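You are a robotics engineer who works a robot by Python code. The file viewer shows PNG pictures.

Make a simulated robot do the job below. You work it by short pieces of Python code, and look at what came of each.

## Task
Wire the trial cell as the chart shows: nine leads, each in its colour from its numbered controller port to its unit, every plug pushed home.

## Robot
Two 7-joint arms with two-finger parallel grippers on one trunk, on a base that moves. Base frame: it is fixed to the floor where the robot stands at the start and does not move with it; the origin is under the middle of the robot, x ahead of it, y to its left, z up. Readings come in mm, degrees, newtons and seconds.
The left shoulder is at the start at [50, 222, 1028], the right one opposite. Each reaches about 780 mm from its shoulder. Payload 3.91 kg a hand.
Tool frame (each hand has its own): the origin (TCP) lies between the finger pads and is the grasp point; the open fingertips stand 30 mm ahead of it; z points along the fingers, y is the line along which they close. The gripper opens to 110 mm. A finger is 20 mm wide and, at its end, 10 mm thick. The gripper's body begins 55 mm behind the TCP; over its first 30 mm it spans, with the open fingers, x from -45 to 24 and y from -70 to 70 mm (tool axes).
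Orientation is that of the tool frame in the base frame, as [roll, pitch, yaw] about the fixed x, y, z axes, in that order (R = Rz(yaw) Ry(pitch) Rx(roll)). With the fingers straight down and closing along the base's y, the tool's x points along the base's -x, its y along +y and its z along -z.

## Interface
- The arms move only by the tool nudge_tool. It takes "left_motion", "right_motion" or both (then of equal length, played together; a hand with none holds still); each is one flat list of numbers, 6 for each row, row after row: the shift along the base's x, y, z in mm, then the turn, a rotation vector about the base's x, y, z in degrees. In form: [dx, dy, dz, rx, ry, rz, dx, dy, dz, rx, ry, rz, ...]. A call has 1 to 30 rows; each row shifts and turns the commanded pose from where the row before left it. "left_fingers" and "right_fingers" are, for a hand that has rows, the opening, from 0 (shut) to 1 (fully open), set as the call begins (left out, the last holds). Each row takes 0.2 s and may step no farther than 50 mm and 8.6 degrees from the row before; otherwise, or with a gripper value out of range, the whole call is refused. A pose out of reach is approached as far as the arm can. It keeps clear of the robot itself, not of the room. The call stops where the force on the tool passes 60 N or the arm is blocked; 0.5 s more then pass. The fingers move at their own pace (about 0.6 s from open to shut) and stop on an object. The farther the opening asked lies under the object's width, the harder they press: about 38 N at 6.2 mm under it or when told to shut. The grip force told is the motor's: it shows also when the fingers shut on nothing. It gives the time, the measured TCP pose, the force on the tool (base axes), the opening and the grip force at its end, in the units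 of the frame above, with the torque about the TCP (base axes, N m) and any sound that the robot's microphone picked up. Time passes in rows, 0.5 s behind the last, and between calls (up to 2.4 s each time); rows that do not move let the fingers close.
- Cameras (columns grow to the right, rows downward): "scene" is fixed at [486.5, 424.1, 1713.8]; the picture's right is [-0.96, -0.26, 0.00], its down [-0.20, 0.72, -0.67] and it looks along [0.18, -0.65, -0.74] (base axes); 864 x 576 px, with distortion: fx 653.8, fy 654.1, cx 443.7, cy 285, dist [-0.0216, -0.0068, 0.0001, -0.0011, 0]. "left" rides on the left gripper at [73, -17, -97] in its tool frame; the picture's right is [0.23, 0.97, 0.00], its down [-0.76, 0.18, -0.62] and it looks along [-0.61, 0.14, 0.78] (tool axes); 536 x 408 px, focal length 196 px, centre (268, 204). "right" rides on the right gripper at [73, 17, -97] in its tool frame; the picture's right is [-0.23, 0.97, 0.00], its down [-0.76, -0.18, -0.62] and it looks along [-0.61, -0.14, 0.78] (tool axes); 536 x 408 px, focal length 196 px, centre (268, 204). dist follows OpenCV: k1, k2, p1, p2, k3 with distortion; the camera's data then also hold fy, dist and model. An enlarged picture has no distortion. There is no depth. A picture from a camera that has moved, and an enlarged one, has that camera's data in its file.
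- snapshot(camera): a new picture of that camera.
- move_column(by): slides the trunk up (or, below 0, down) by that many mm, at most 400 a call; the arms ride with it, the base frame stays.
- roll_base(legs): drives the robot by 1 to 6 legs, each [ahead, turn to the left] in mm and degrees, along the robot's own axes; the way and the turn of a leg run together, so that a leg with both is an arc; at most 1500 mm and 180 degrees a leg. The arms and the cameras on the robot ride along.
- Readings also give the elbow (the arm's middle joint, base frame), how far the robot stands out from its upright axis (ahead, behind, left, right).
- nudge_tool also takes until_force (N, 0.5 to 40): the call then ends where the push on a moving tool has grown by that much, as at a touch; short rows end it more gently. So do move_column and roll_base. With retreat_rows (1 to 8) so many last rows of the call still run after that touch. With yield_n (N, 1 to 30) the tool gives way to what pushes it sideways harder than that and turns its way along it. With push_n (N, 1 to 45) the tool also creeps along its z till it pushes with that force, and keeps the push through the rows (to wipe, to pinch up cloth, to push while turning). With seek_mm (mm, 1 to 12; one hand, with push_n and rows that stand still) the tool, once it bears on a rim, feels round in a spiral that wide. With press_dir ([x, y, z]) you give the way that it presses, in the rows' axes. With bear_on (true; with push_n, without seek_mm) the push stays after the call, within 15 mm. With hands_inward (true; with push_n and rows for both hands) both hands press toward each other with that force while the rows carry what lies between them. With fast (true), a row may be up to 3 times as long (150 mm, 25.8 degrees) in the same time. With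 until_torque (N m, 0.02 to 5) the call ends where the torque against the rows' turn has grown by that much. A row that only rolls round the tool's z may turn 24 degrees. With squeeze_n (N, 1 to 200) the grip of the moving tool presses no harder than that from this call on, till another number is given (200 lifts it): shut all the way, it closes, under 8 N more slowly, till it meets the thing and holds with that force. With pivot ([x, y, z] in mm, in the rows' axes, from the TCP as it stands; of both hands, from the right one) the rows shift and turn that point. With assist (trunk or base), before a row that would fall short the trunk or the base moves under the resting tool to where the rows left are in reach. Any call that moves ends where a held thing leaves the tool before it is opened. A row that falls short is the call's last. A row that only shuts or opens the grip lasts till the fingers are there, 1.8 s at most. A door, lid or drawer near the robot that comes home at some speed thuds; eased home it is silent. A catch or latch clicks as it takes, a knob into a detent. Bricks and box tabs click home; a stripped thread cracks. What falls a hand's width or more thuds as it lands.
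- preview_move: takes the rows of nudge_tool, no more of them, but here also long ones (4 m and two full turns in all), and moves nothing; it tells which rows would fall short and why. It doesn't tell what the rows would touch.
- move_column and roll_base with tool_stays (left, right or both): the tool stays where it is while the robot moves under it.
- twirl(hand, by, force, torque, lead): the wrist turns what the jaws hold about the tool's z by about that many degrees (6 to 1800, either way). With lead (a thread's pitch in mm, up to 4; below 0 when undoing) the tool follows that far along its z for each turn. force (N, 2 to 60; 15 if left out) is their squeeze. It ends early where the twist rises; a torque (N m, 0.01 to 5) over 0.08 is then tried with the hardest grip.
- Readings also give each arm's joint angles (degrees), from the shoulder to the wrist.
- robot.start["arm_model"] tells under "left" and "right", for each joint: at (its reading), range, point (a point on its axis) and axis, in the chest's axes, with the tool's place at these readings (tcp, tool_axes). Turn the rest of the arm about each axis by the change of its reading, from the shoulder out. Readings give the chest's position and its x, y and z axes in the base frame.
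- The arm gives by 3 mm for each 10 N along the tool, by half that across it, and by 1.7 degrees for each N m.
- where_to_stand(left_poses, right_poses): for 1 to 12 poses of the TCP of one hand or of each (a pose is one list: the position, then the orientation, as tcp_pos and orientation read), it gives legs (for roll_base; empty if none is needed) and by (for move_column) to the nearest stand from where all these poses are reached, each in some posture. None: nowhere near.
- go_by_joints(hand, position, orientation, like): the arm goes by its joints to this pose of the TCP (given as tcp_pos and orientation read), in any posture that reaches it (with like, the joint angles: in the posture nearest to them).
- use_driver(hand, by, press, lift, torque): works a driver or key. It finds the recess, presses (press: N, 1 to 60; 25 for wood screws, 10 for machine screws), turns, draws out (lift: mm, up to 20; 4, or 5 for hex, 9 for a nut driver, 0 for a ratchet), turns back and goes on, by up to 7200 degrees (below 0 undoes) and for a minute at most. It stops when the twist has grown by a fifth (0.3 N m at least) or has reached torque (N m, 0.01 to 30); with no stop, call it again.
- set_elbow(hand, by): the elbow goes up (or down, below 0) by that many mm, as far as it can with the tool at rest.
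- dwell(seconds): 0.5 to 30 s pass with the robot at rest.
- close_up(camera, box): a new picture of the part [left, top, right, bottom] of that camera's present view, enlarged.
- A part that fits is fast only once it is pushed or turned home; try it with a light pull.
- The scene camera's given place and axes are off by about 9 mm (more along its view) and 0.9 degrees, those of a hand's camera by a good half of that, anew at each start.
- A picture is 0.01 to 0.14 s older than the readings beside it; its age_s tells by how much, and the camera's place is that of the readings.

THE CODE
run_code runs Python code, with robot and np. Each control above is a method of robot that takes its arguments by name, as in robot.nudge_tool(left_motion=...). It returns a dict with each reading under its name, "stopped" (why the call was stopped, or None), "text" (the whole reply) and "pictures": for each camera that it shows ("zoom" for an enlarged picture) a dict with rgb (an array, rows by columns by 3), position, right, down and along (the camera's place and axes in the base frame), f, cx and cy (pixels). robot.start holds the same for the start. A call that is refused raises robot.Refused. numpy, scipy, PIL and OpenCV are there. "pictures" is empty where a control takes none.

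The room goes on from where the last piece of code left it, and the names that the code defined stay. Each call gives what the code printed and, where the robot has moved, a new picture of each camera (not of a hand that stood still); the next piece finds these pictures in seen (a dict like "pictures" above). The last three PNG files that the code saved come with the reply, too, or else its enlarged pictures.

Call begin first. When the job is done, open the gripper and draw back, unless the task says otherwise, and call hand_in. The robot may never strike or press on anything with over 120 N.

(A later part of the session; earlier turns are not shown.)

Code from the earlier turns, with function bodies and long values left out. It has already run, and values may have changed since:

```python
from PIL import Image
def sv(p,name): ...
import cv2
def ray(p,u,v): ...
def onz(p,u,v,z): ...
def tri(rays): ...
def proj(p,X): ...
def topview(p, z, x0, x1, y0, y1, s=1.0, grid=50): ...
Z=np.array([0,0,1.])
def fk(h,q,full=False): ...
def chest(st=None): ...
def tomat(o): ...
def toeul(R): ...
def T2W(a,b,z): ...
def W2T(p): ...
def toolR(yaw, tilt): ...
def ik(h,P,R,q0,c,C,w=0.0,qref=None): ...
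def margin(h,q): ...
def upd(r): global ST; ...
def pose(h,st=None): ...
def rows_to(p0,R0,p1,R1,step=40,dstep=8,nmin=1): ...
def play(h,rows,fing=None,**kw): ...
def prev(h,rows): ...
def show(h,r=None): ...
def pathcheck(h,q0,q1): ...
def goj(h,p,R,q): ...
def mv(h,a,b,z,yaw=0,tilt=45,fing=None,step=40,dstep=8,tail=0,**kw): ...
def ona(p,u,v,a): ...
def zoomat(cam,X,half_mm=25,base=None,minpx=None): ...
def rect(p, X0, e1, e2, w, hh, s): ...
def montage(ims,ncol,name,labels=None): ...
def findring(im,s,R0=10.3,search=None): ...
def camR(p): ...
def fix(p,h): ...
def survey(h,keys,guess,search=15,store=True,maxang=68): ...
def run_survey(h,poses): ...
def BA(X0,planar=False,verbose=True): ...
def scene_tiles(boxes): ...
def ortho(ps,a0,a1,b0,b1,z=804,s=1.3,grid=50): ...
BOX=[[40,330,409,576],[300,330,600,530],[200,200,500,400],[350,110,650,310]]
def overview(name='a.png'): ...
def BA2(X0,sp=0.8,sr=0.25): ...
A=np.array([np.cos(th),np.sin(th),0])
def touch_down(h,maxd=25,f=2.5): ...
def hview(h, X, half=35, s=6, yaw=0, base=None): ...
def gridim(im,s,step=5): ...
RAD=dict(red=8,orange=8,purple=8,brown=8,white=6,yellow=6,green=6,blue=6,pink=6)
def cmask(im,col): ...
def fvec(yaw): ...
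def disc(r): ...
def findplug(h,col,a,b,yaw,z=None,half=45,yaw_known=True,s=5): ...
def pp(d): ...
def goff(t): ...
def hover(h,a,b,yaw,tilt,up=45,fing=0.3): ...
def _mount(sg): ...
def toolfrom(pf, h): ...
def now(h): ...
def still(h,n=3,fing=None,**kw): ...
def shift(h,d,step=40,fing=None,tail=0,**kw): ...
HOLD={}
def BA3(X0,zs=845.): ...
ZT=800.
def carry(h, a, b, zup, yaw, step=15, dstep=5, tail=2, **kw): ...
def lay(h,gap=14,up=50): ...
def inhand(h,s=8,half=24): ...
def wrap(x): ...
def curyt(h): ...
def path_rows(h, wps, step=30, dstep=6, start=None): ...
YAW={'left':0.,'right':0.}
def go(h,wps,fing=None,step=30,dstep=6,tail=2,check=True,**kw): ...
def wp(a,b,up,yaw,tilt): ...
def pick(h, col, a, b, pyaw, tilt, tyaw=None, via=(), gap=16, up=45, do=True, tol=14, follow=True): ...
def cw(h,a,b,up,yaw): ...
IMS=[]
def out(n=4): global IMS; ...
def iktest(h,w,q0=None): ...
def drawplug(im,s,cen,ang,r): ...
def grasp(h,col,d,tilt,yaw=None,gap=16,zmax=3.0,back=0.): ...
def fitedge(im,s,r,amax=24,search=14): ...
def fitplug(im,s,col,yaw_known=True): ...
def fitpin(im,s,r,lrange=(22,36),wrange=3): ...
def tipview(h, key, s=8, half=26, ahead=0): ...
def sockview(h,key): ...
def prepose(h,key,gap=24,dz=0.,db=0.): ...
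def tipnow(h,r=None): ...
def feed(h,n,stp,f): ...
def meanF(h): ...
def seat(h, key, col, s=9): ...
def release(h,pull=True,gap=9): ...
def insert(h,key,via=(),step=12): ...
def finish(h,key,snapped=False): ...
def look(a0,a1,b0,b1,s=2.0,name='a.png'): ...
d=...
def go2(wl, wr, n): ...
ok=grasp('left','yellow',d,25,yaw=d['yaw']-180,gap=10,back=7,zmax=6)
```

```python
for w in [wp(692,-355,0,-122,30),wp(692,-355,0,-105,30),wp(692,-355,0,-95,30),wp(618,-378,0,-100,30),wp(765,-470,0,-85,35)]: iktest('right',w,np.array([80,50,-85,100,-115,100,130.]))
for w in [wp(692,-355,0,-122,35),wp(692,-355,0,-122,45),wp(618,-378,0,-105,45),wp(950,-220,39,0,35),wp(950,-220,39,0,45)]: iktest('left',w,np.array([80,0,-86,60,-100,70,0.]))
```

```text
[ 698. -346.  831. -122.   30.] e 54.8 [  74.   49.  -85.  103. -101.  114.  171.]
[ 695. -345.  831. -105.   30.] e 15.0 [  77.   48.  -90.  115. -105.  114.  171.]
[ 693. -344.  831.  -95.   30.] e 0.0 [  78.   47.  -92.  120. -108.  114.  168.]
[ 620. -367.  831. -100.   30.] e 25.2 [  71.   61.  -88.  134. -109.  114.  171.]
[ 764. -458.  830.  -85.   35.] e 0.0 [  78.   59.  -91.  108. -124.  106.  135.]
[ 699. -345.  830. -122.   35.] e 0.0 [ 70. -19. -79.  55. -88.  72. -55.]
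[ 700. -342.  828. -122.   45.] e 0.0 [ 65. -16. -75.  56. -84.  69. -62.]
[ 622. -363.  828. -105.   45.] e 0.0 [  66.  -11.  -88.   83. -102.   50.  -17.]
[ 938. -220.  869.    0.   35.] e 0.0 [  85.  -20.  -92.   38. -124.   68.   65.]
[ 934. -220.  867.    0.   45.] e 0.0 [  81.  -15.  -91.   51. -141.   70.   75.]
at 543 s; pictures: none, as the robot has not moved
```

```python
def out(n=4):
    global IMS
    if IMS:
        ims=[cv2.resize(i,(int(330*i.shape[1]/i.shape[0]),330),interpolation=cv2.INTER_AREA) for i in IMS]
        montage(ims,max(1,min(n,len(ims),1500//max(i.shape[1] for i in ims))),'b.png')
    IMS=[]
try:
    d=pick('left','pink',692,-352,-120,42,via=[wp(740,250,170,-40,35),wp(730,-150,130,-100,42)],gap=12,up=40)
    IMS.append(inhand('left'))
    insert('left','p8',via=[cw('left',730,-270,130,-90),cw('left',820,-170,215,-45),cw('left',880,-130,170,-15),cw('left',900,-190,100,0)])
    show('left')
finally:
    out()
```

```text
{'a': 693.8, 'b': -350.2, 'z': 806.0, 'yaw': -118.6, 'wid': 12.8, 'len': 21.2}
touch True corner above table 0.6
left T [ 703.9 -337.4  829.7] yaw -119.0 tilt 42.2 roll -0.1 F [-0.4  0.3  0.6] w 10.7 ff 37.9 q [  82.  -14. -102.   59.  -54.   52.  -62.] elb [ 663.   35. 1032.] 
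in hand: body ahead 16.1 (plan 14.7) lat 0.5 dz 23.6 edges 7.5 7.6
socket [ 965.8 -219.1  845.4] [ 966.1 -219.1  845. ] r 3.5 sc 11.5 tip [ 941.4 -219.9  844.9] [ 941.5 -219.9  844.9] z 845.1
feed stop=True depth 7.1 b -220.3 z 844.3 F [-0.9  0.8 -0.6] M [-0.01, -0.01, 0.02] []
feed stop=False depth 12.7 b -219.8 z 845.1 F [-17.4   3.    1.2] M [0.04, 0.31, 0.17] ['heard: snap']
F0 -2.3 test pull stop=True depth 12.7 -> 12.4 [ 1.  -3.2 -1.5] None
left T [ 894.9 -219.1  924.1] yaw -0.1 tilt 42.0 roll -0.1 F [-0.1  0.4  0. ] w 20.7 ff 0.1 q [ 106.  -14. -113.   65. -108.   65.   87.] elb [ 660.   38. 1140.]
at 584 s; pictures: scene, left, b.png
```

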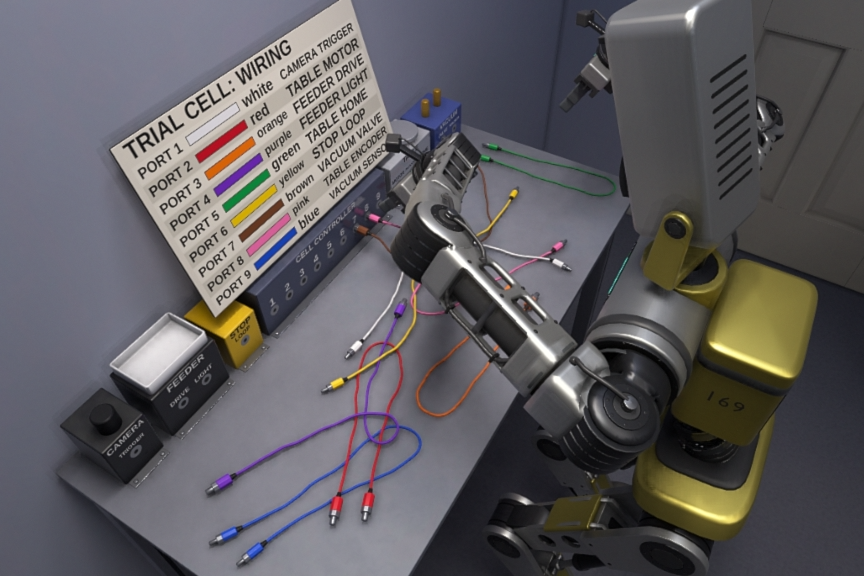

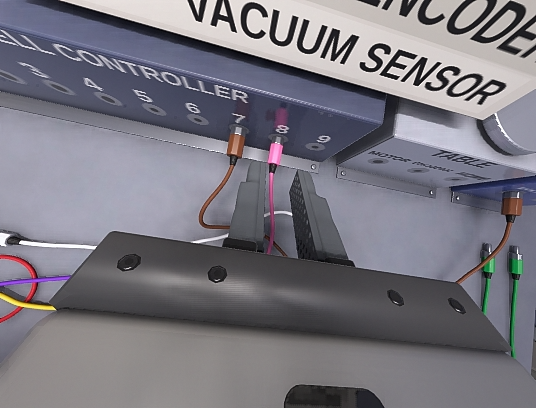

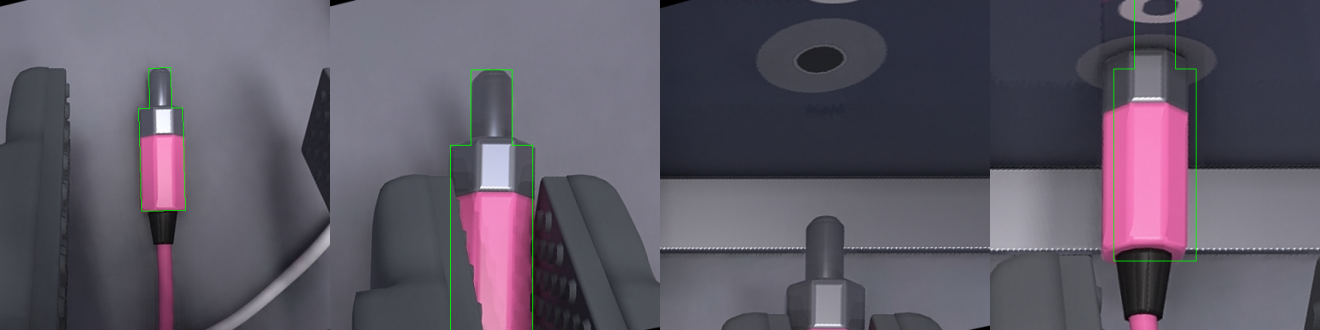

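```python
def parkL(): go('left',[wp(770,200,190,0,35),wp(650,520,180,0,30)],step=45,dstep=8)
def parkR(): go('right',[wp(740,-400,190,0,35),wp(700,-540,200,0,30)],step=45,dstep=8)
def overview(name='a.png'):
    ps=[fix(robot.snapshot(camera='scene')['pictures']['scene'],'scene')]+scene_tiles(BOX)
    Image.fromarray(ortho(ps,530,1010,-670,450,804,1.15)).save(name)
parkL();overview()
for w in [wp(820,27,0,87,30),wp(820,27,0,75,30),wp(805,107,0,65,30)]: iktest('left',w,np.array([80,20,-86,85,-125,110,130.]))
```

```text
[819.  16. 831.  87.  30.] e 0.0 [  78.   12.  -87.   77. -117.  114.  148.]
[817.  17. 831.  75.  30.] e 0.0 [  76.   15.  -85.   84. -123.  113.  139.]
[800.  97. 831.  65.  30.] e 0.0 [  77.   32.  -87.  102. -125.  108.  130.]
at 588 s; pictures: scene, left, a.png
```

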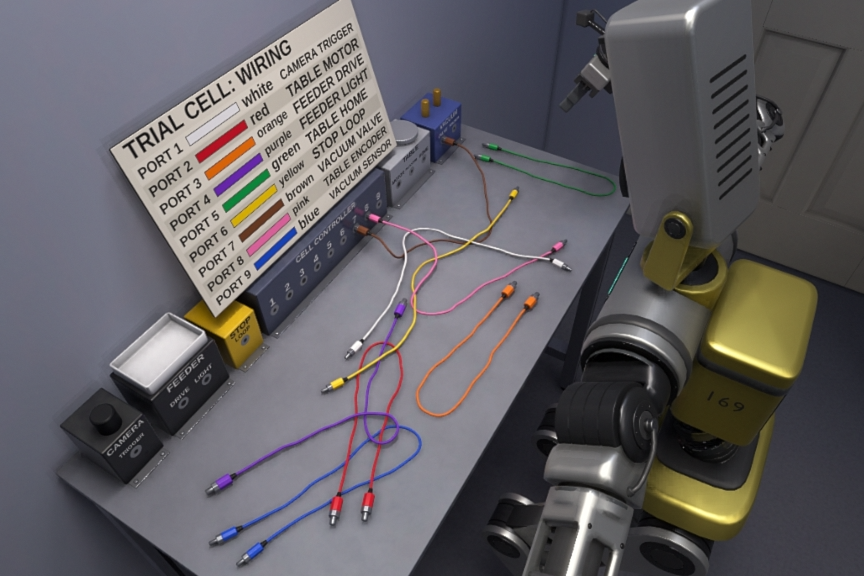

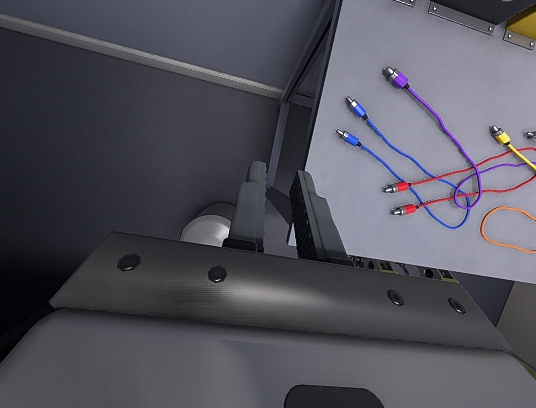

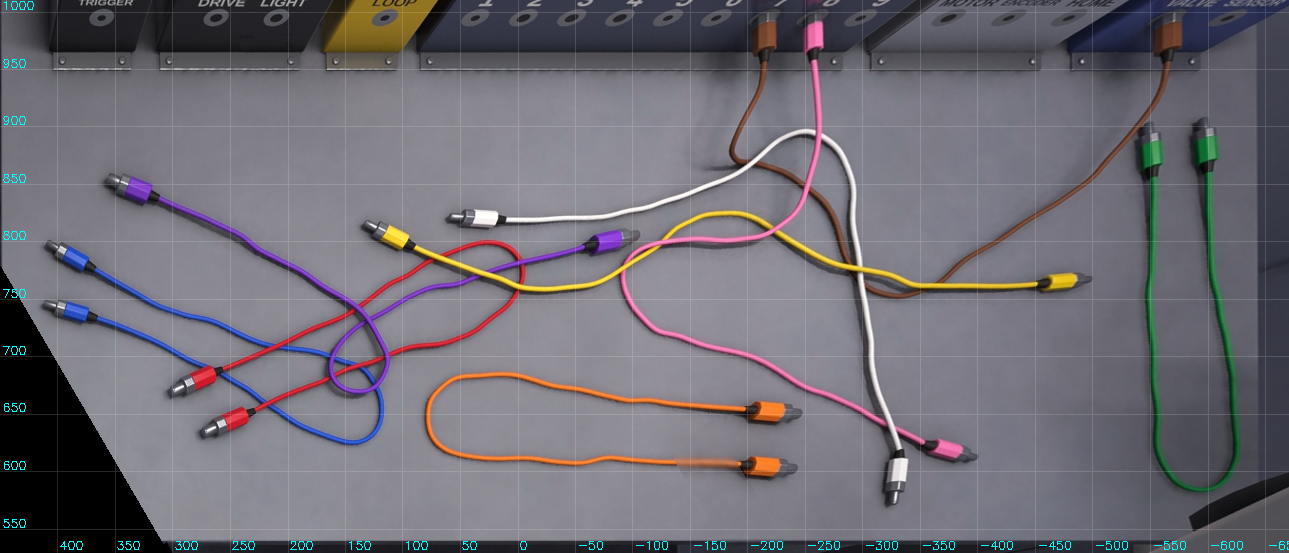

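```python
try:
    d=pick('left','white',820,29,87,30,tyaw=80,via=[wp(780,250,150,30,30),wp(810,100,90,65,30)],gap=12,up=40,follow=False)
    IMS.append(inhand('left'))
    insert('left','p1',via=[cw('left',860,45,60,45),cw('left',895,58,65,10)])
    d=pick('left','purple',800,-80,-78,40,via=[wp(830,0,130,-30,40)],gap=12,up=40)
    IMS.append(inhand('left'))
    insert('left','p4',via=[cw('left',840,-85,60,-50),cw('left',890,-65,70,-10)])
    show('left')
finally:
    out()
```

```text
{'a': 817.3, 'b': 30.6, 'z': 806.0, 'yaw': 87.0, 'wid': 13.0, 'len': 21.0}
touch True corner above table 4.6
left T [815.8  21.  836. ] yaw 79.7 tilt 30.5 roll -0.0 F [ 0.2  0.1 -0.3] w 23.7 ff 0.0 q [ 100.    9. -118.   82.  -92.   92.  149.] elb [ 675.  161. 1112.] 
Traceback (most recent call last):
  File "code68", line 3, in <module>
    d=pick('left','white',820,29,87,30,tyaw=80,via=[wp(780,250,150,30,30),wp(810,100,90,65,30)],gap=12,up=40,follow=False)
  File "code32", line 44, in pick
    if not grasp(h,col,d,tilt,y,gap): raise RuntimeError('grasp failed')
                                      ^^^^^^^^^^^^^^^^^^^^^^^^^^^^^^^^^^
RuntimeError: grasp failed
at 597 s; pictures: scene, left, b.png
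```

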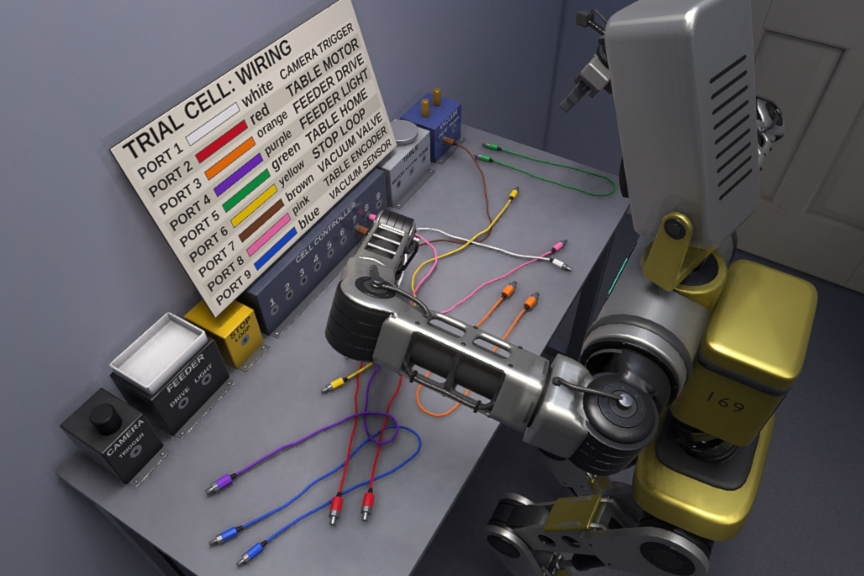

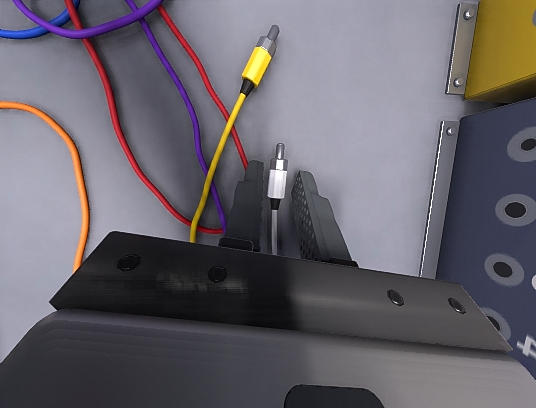

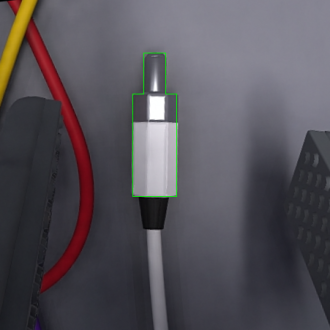

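```python
def regrip(h,col,tilt,side,zmax=3.0):
    fw,dn=goff(tilt);shift(h,np.array(side)+Z*0.5,2.5,tail=1)
    r=upd(robot.nudge_tool(**{h+'_motion':[0,0,-0.8,0,0,0]*12},until_force=2.5));st=r['stopped']
    r=shift(h,[0,0,0.4],tail=1);p,R=now(h);zc=(p[2]+r[h+'_tcp_pos'][2])/2-dn-ZT
    print('touch',bool(st),'corner above table %.1f'%zc)
    if not st or zc>zmax: raise RuntimeError('still high')
    r=still(h,5,0.0,squeeze_n=200);p2,R2=now(h);show(h)
    zg=(p2[2]+r[h+'_tcp_pos'][2]+2*(zc+dn+ZT))/4
    HOLD[h]=dict(col=col,tilt=tilt,dz=zg-ZT-RAD[col],back=0)
    if abs(r[h+'_gripper_width']-(11.2 if RAD[col]<7 else 13.6))>1.6: raise RuntimeError('odd width')
    YAW[h]+=wrap(curyt(h)[0]-YAW[h]);shift(h,[0,0,25],10,tail=1)
try:
    regrip('left','white',30,A*7)
    IMS.append(inhand('left'))
    insert('left','p1',via=[cw('left',860,45,60,45),cw('left',895,58,65,10)])
    d=pick('left','purple',800,-80,-78,40,via=[wp(830,0,130,-30,40)],gap=12,up=40)
    IMS.append(inhand('left'))
    insert('left','p4',via=[cw('left',840,-85,60,-50),cw('left',890,-65,70,-10)])
    show('left')
finally:
    out()
```

```text
touch True corner above table 0.5
left T [824.4  21.7 831.2] yaw 79.8 tilt 30.5 roll -0.0 F [0.2 1.4 0.6] w 11.1 ff 37.3 q [  99.    9. -118.   80.  -92.   91.  148.] elb [ 677.  154. 1107.] 
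in hand: body ahead 10.1 (plan 10.7) lat 1.4 dz 25.6 edges 6.8 7.7
socket [965.8  61.  848.2] [967.   60.5 845. ] r 3.4 sc 11.4 tip [941.   60.7 844.9] [941.   60.8 844.9] z 844.9
feed stop=True depth 6.7 b 60.3 z 844.1 F [0.1 1.5 2. ] M [0.02, -0.03, 0.05] []
feed stop=False depth 12.5 b 60.4 z 844.5 F [-20.6   2.3   5.3] M [0.1, 0.24, 0.06] ['heard: snap']
F0 2.3 test pull stop=True depth 12.6 -> 11.7 [0.8 0.6 0. ] None
{'a': 800.1, 'b': -74.2, 'z': 807.5, 'yaw': -78.0, 'wid': 15.6, 'len': 20.9}
touch True corner above table 0.3
left T [796.2 -60.3 830.2] yaw -77.9 tilt 39.8 roll -0.2 F [-0.2 -0.7 -0.4] w 13.6 ff 38.1 q [  90.   37. -108.  100.  -77.   34.  -26.] elb [ 629.  292. 1068.] 
in hand: body ahead 13.5 (plan 14.0) lat 1.1 dz 22.2 edges 7.3 7.7
socket [965.8 -59.9 843.6] [965.1 -59.6 845. ] r 5.0 sc 11.4 tip [942.1 -61.  846.5] [942.2 -60.8 846.5] z 846.5
feed stop=True depth 6.9 b -59.8 z 845.0 F [-1.3 -0.1  1.8] M [0.01, -0.03, -0.03] []
feed stop=False depth 13.0 b -59.3 z 844.8 F [-18.5   2.9   3.1] M [0.04, 0.17, 0.06] ['heard: snap']
F0 1.3 test pull stop=True depth 13.0 -> 12.8 [-0.4 -0.6  0.5] None
left T [895.6 -61.1 922.8] yaw -0.1 tilt 40.1 roll 0.1 F [-0.4 -0.6 -0.2] w 23.8 ff 0.1 q [ 103.   17. -107.   93. -119.   68.   85.] elb [ 665.  198. 1130.]
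at 657 s; pictures: scene, left, b.png
```

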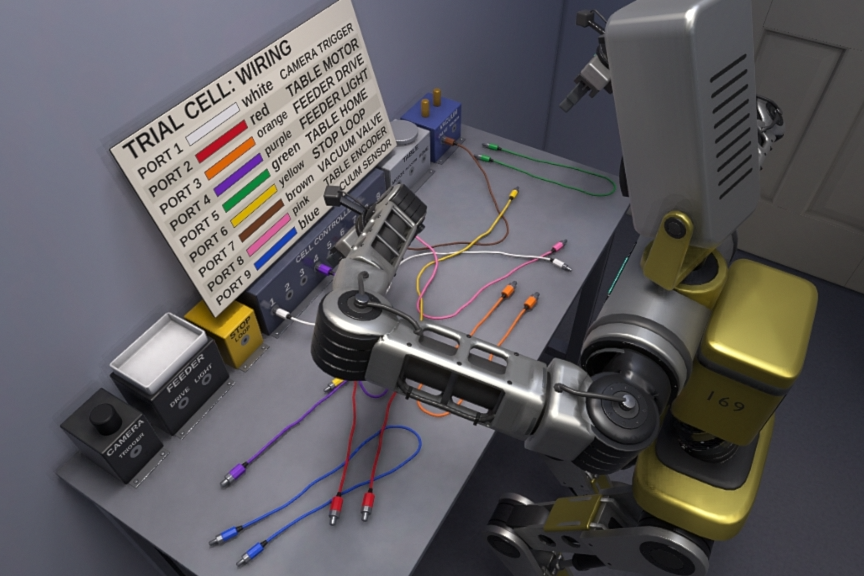

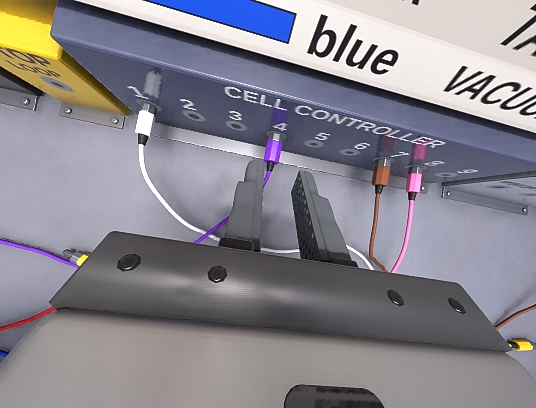

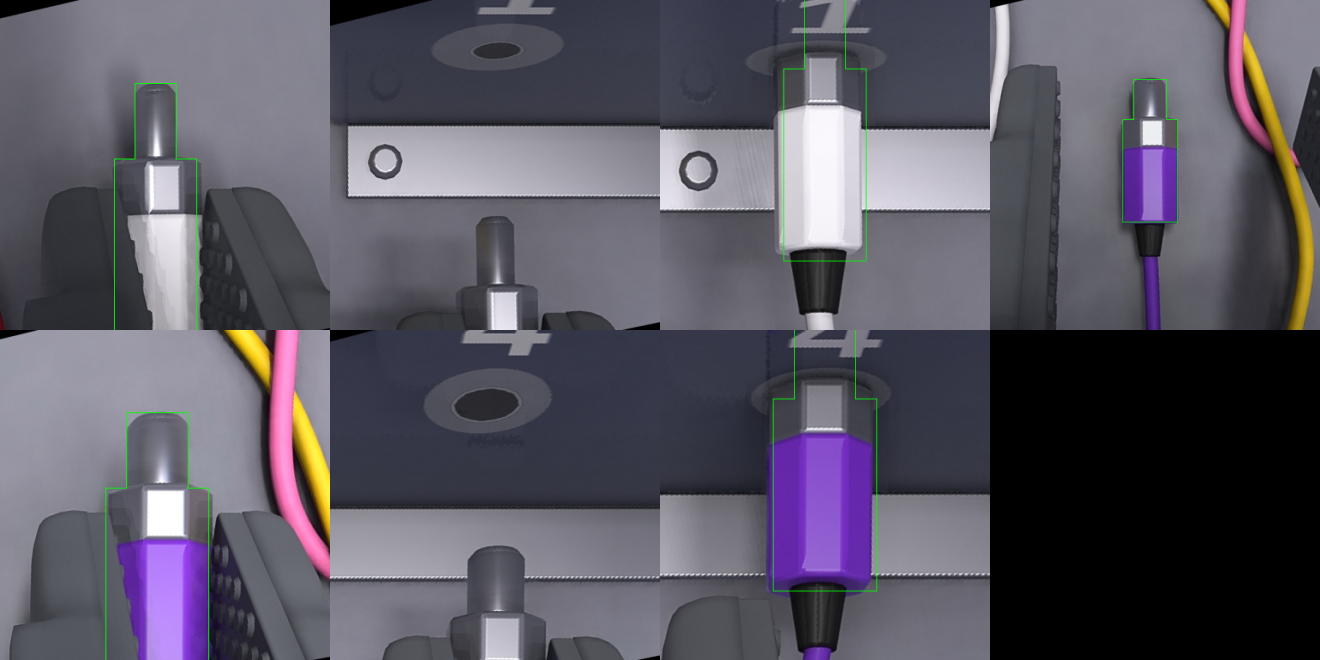

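```python
parkL();overview()
```

```text
at 660 s; pictures: scene, left, a.png
```

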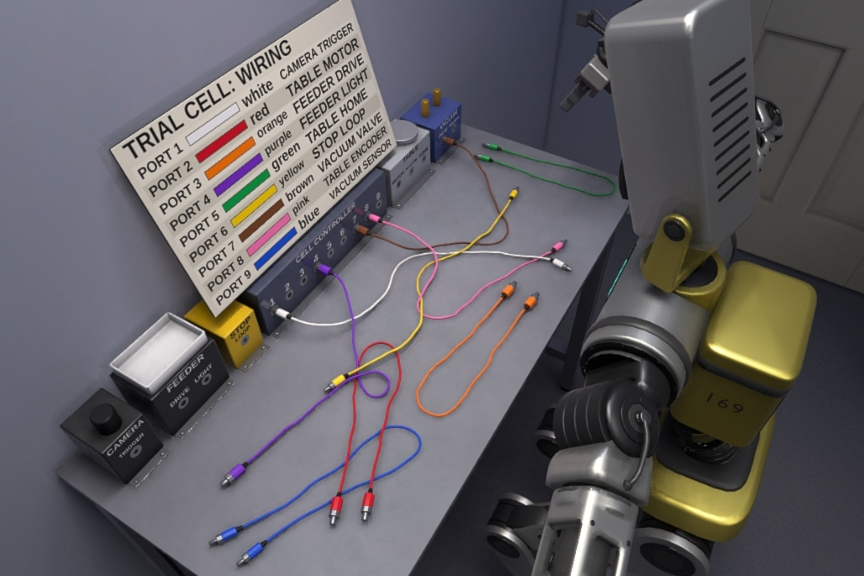

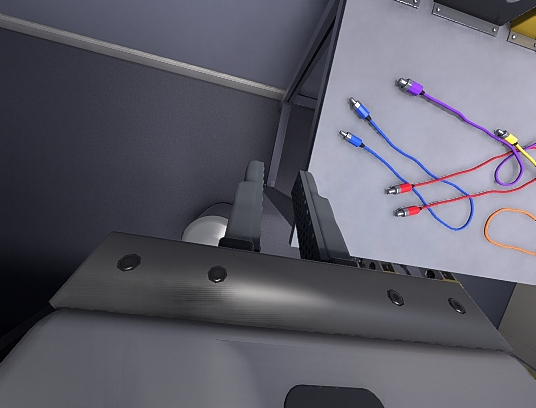

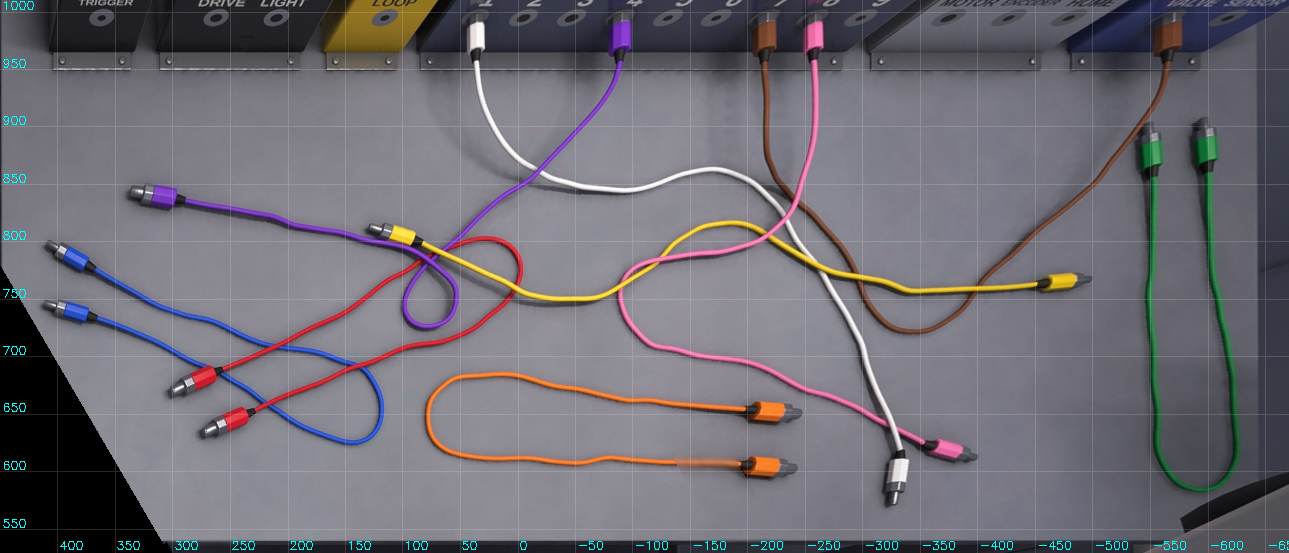

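```python
try:
    d=pick('right','yellow',765,-470,-85,35,via=[wp(750,-500,130,-50,35)],gap=12,up=40)
    IMS.append(inhand('right'))
    go('right',[wp(730,-410,120,-60,40),wp(700,-260,270,-20,50),wp(720,-140,370,0,55)],step=14,dstep=5);show('right')
finally:
    out()
```

```text
{'a': 764.2, 'b': -466.9, 'z': 806.0, 'yaw': -84.9, 'wid': 12.4, 'len': 20.3}
touch True corner above table 0.6
right T [ 763.2 -456.6  829.4] yaw -85.4 tilt 34.7 roll 0.0 F [ 0.5  0.4 -0.1] w 10.8 ff 37.8 q [ 104.   53. -125.  108. -112.   92.  143.] elb [ 583. -545. 1107.] 
in hand: body ahead 10.2 (plan 12.3) lat -0.1 dz 24.6 edges 6.1 7.7
right T [ 702.8 -139.8 1195.3] yaw 0.3 tilt 55.0 roll 0.0 F [ 0.9 -1.  -0.2] w 10.8 ff 37.7 q [143.  26. -88. 120. -91.  92.  94.] elb [ 556. -429. 1296.]
at 679 s; pictures: scene, right, b.png
```

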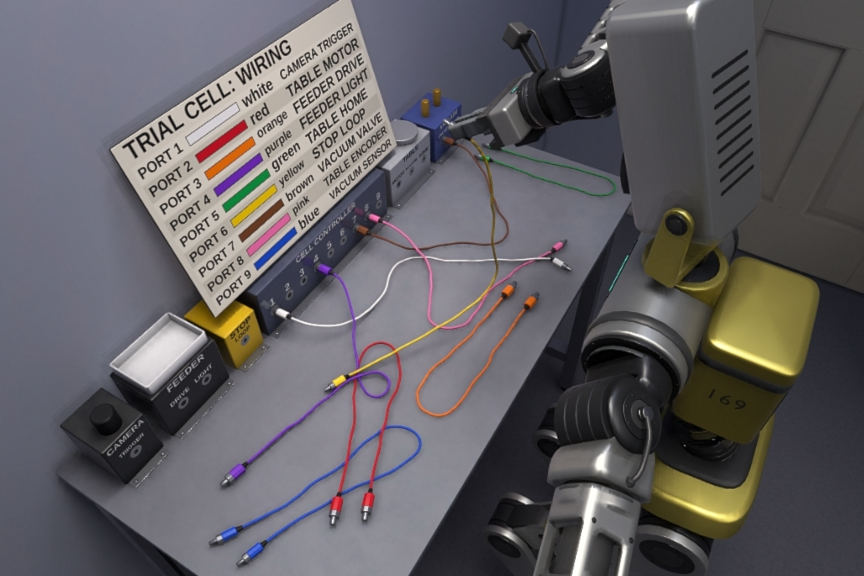

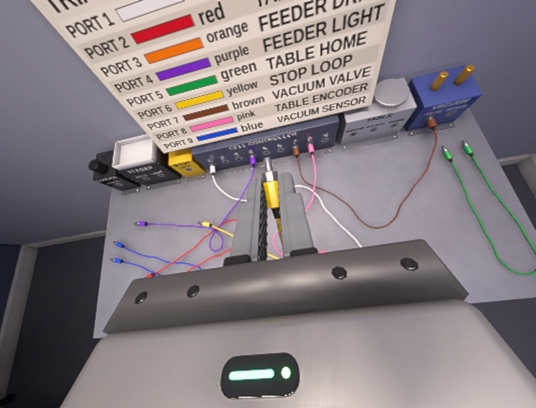

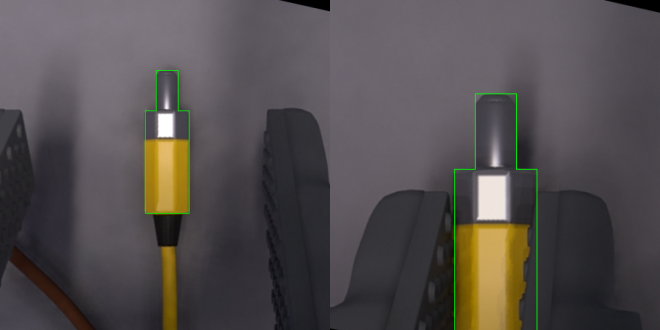

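```python
try:
    insert('right','p6',via=[wp(770,-50,320,0,50),wp(850,-70,180,0,40),wp(890,-130,90,0,35)])
    parkR();overview()
finally:
    out()
```

```text
socket [ 965.9 -140.5  843.3] [ 965.3 -140.6  845. ] r 3.5 sc 11.7 tip [ 941.5 -139.9  844.4] [ 941.5 -139.8  844.4] z 844.6
feed stop=True depth 6.1 b -140.6 z 844.7 F [ 0.4  0.6 -0.2] M [-0.01, 0.06, 0.06] []
feed stop=False depth 12.4 b -139.9 z 845.1 F [-17.7  -1.2   2.4] M [-0.03, 0.29, -0.03] ['heard: snap']
F0 -1.2 test pull stop=True depth 12.4 -> 12.3 [ 2.4  2.9 -1.6] None
at 708 s; pictures: scene, right, a.png, b.png
```

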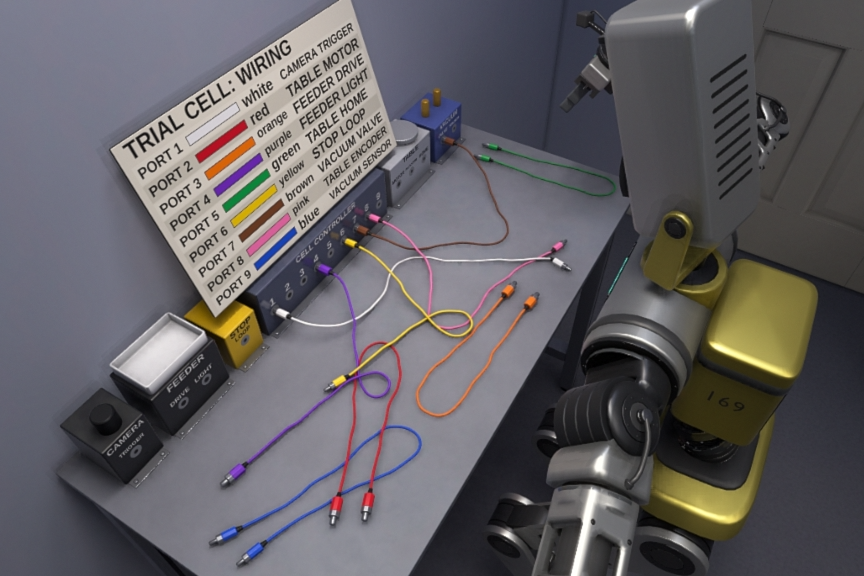

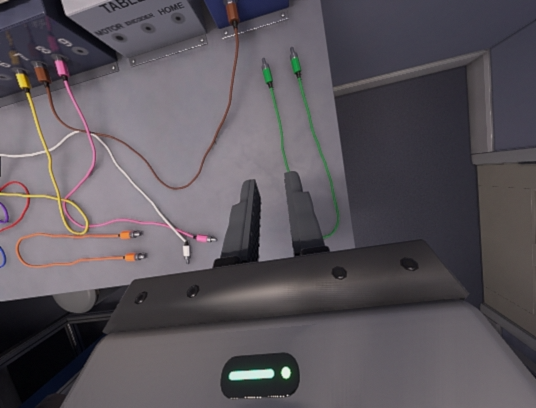

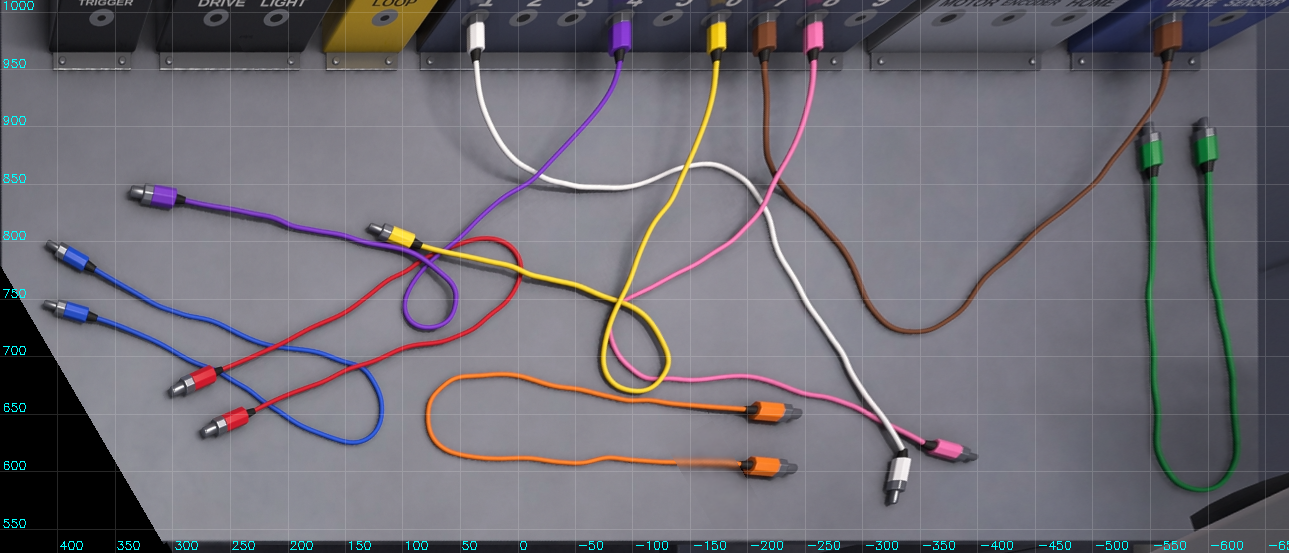

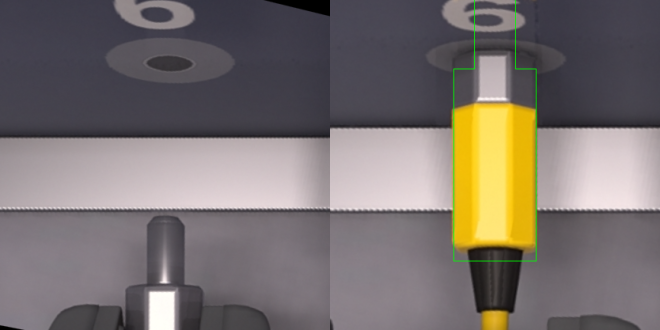

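```python
for w in [wp(620,-372,0,-80,30),wp(620,-372,0,-70,30),wp(620,-372,0,-105,15)]: iktest('right',w,np.array([80,50,-85,100,-115,100,130.]))
try:
    d=pick('left','yellow',806,104,70,30,via=[wp(780,270,150,30,30)],gap=12,up=40,do=False)
finally:
    out()
```

```text
[ 618. -361.  831.  -80.   30.] e 0.0 [  77.   56.  -97.  142. -115.  114.  166.]
[ 616. -362.  831.  -70.   30.] e 9.4 [  77.   57.  -98.  143. -120.  113.  157.]
[ 622. -364.  832. -105.   15.] e 4.0 [  45.   63.  -54.  137. -109.  114.  171.]
{'a': 800.6, 'b': 103.4, 'z': 806.0, 'yaw': 68.7, 'wid': 12.7, 'len': 20.9}
at 712 s; pictures: scene, left, b.png
```

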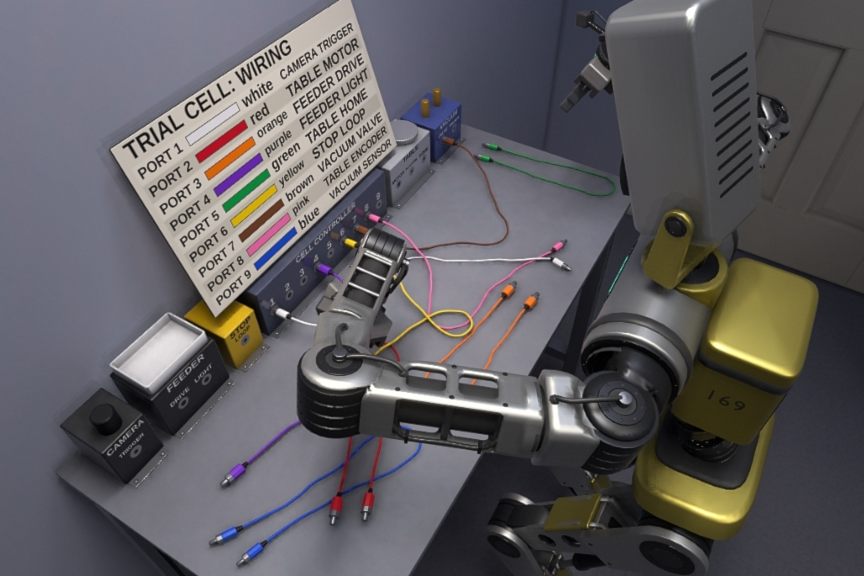

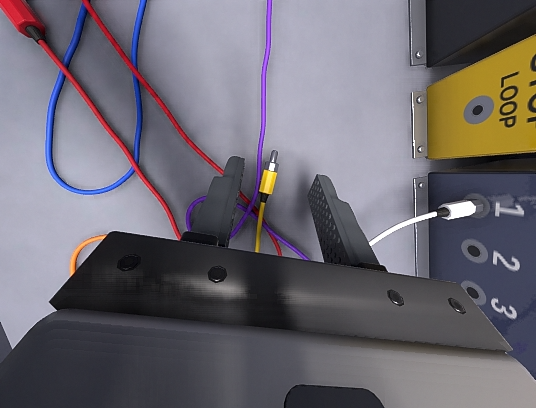

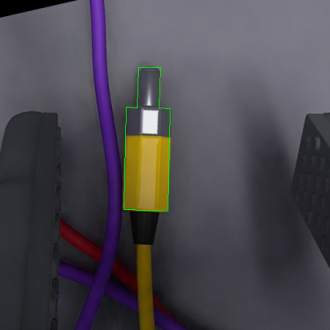

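```python
try:
    d=pick('left','purple',839,308,83,30,via=[wp(820,250,110,75,30)],gap=12,up=40)
    IMS.append(inhand('left'))
    insert('left','fl',via=[cw('left',760,300,45,85),cw('left',800,275,55,50),cw('left',870,240,60,10)])
    parkL();overview()
finally:
    out()
```

```text
{'a': 836.3, 'b': 309.6, 'z': 807.5, 'yaw': 80.1, 'wid': 15.8, 'len': 21.0}
touch True corner above table 0.4
left T [834.4 299.9 830.5] yaw 80.2 tilt 29.9 roll -0.1 F [ 0.9 -0.2  0.3] w 13.8 ff 37.7 q [  97.   50. -114.   88. -112.   85.  121.] elb [ 582.  347. 1086.] 
in hand: body ahead 9.6 (plan 10.7) lat 1.1 dz 23.9 edges 5.5 7.7
socket [965.8 225.3 843.3] [965.2 225.5 845. ] r 5.0 sc 11.4 tip [940.2 224.7 845.7] [940.3 224.7 845.7] z 845.7
feed stop=True depth 7.1 b 226.0 z 844.6 F [-0.  -0.3  1.4] M [0.0, -0.09, 0.02] []
feed stop=False depth 11.6 b 225.9 z 844.8 F [-17.6   1.1   5.5] M [0.05, 0.14, -0.03] ['heard: snap']
F0 2.6 test pull stop=True depth 11.6 -> 11.8 [1.  0.6 1.8] None
at 749 s; pictures: scene, left, a.png, b.png
```

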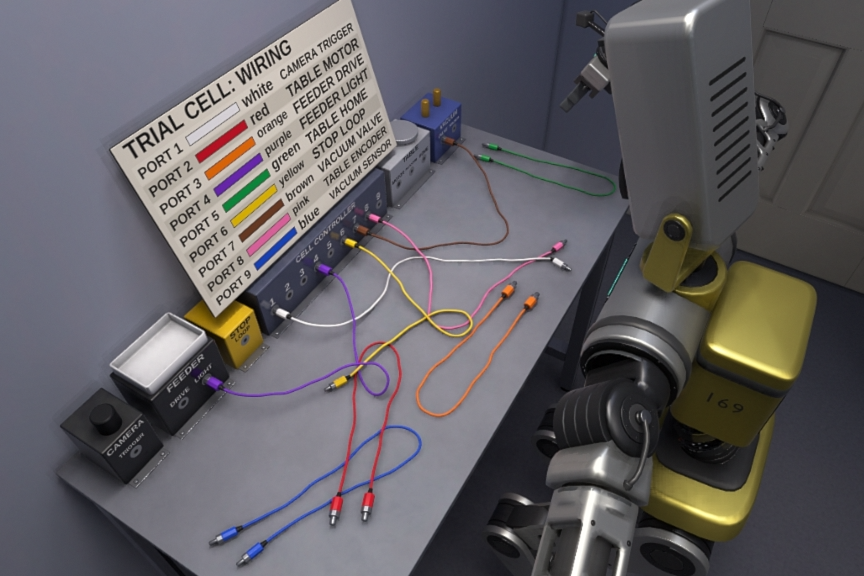

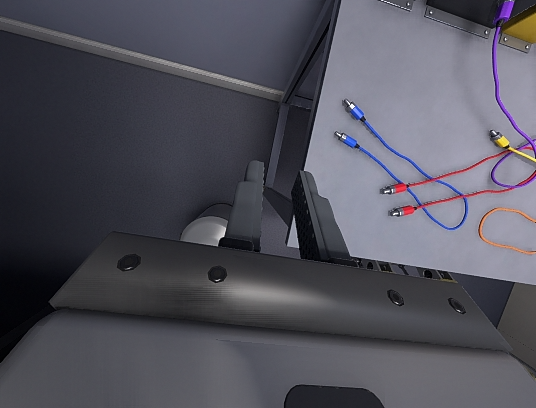

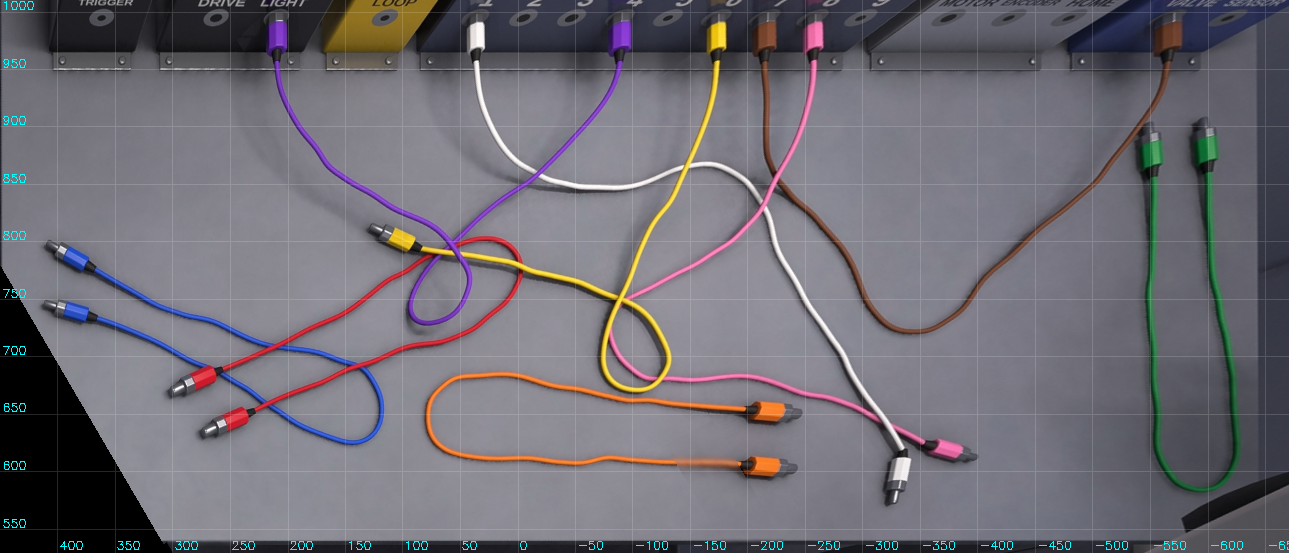

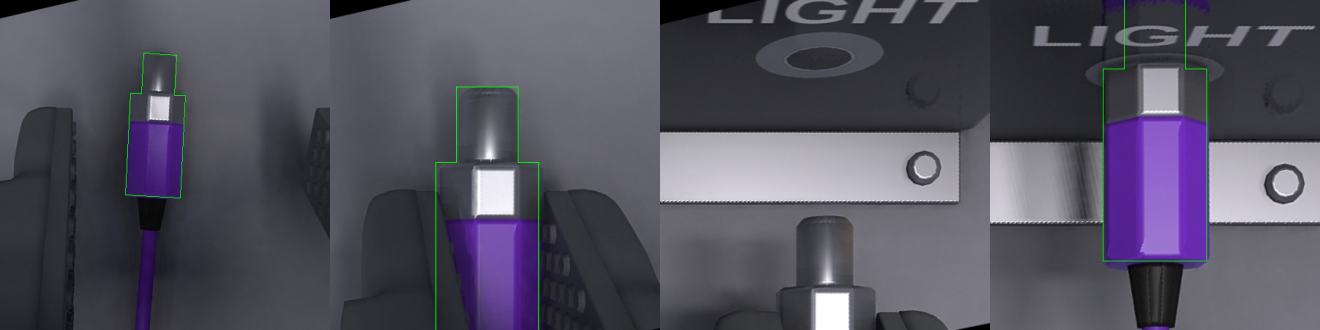

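```python
try:
    look(640,900,-180,220,2.2)
    d=pick('left','yellow',800,104,64,30,via=[wp(780,270,150,30,30)],gap=12,up=40,do=False)
finally:
    out()
```

```text
{'a': 798.2, 'b': 104.5, 'z': 806.0, 'yaw': 62.5, 'wid': 10.0, 'len': 19.2}
Traceback (most recent call last):
  File "code75", line 4, in <module>
    d=pick('left','yellow',800,104,64,30,via=[wp(780,270,150,30,30)],gap=12,up=40,do=False)
  File "code32", line 41, in pick
    if np.hypot(d['a']-a,d['b']-b)>tol or abs(wrap(d['yaw']-pyaw))>20 or abs(d['wid']-2*RAD[col]-1)>2.2 or abs(d['len']-21)>3.5: raise RuntimeError('doubtful')
                                                                                                                                 ^^^^^^^^^^^^^^^^^^^^^^^^^^^^^^
RuntimeError: doubtful
at 752 s; pictures: scene, left, a.png, b.png
```

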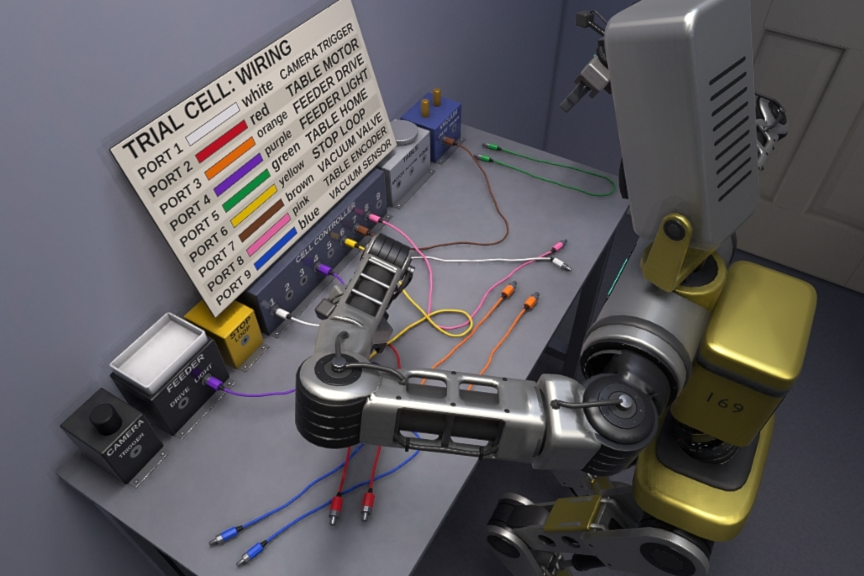

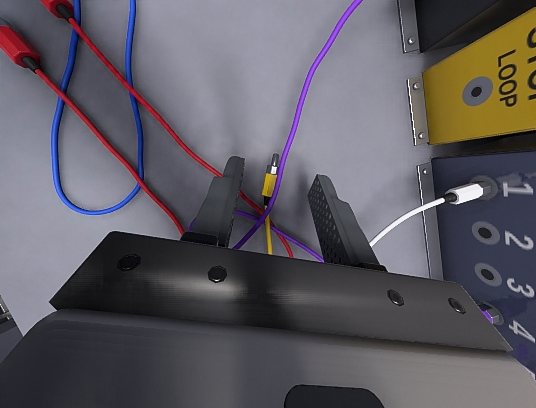

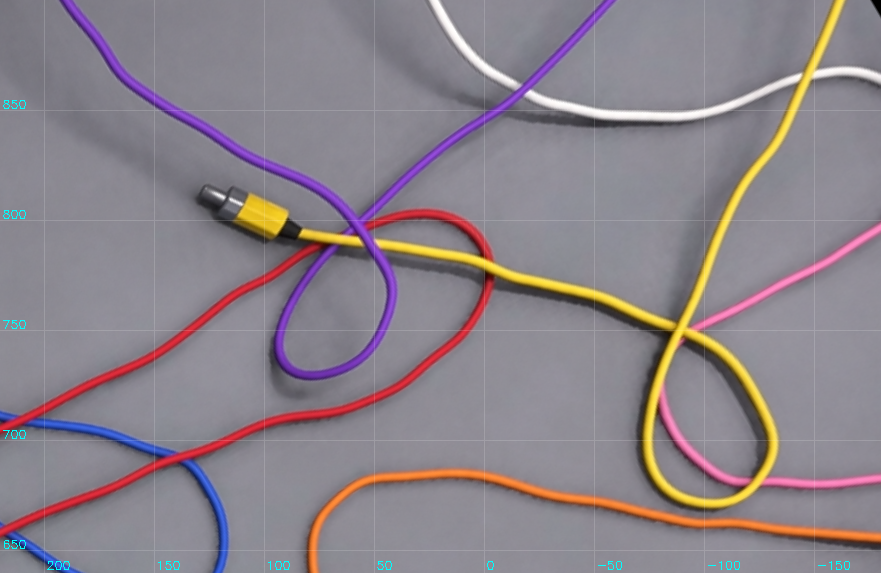

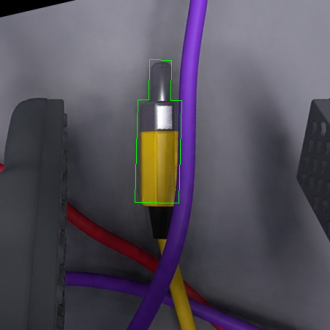

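```python
h='left'
d['a'],d['b']=798.2+0.887*1.4,104.5-0.46*1.4   # the hidden edge biased the fit
yaw=62.5;rg=np.cross(fvec(yaw),Z);c0=T2W(d['a'],d['b'],0)
s0=W2T(c0+44*rg)
go(h,[wp(s0[0],s0[1],55,yaw,30)],fing=(12+9)/110,step=12,tail=1)
go(h,[wp(s0[0],s0[1],19,yaw,30)],step=8,tail=1);show(h)
go(h,[wp(d['a'],d['b'],19,yaw,30)],step=4,tail=3);show(h)
d,im=findplug(h,'yellow',d['a'],d['b'],yaw,half=35,s=6);print(pp(d));IMS.append(im);out()
```

```text
left T [833.4  75.3 849. ] yaw 62.2 tilt 30.3 roll 0.3 F [-0.5  0.5  0.1] w 20.5 ff 0.0 q [  97.   24. -110.   93. -108.   92.  132.] elb [ 658.  236. 1094.] 
left T [794.7  93.5 848.5] yaw 62.7 tilt 30.0 roll -0.3 F [ 0.2 -0.3 -0.6] w 20.5 ff 0.0 q [  98.   30. -110.  104. -108.   95.  137.] elb [ 643.  264. 1099.] 
{'a': 799.1, 'b': 103.6, 'z': 806.0, 'yaw': 65.6, 'wid': 12.7, 'len': 20.8}
at 758 s; pictures: scene, left, b.png
```

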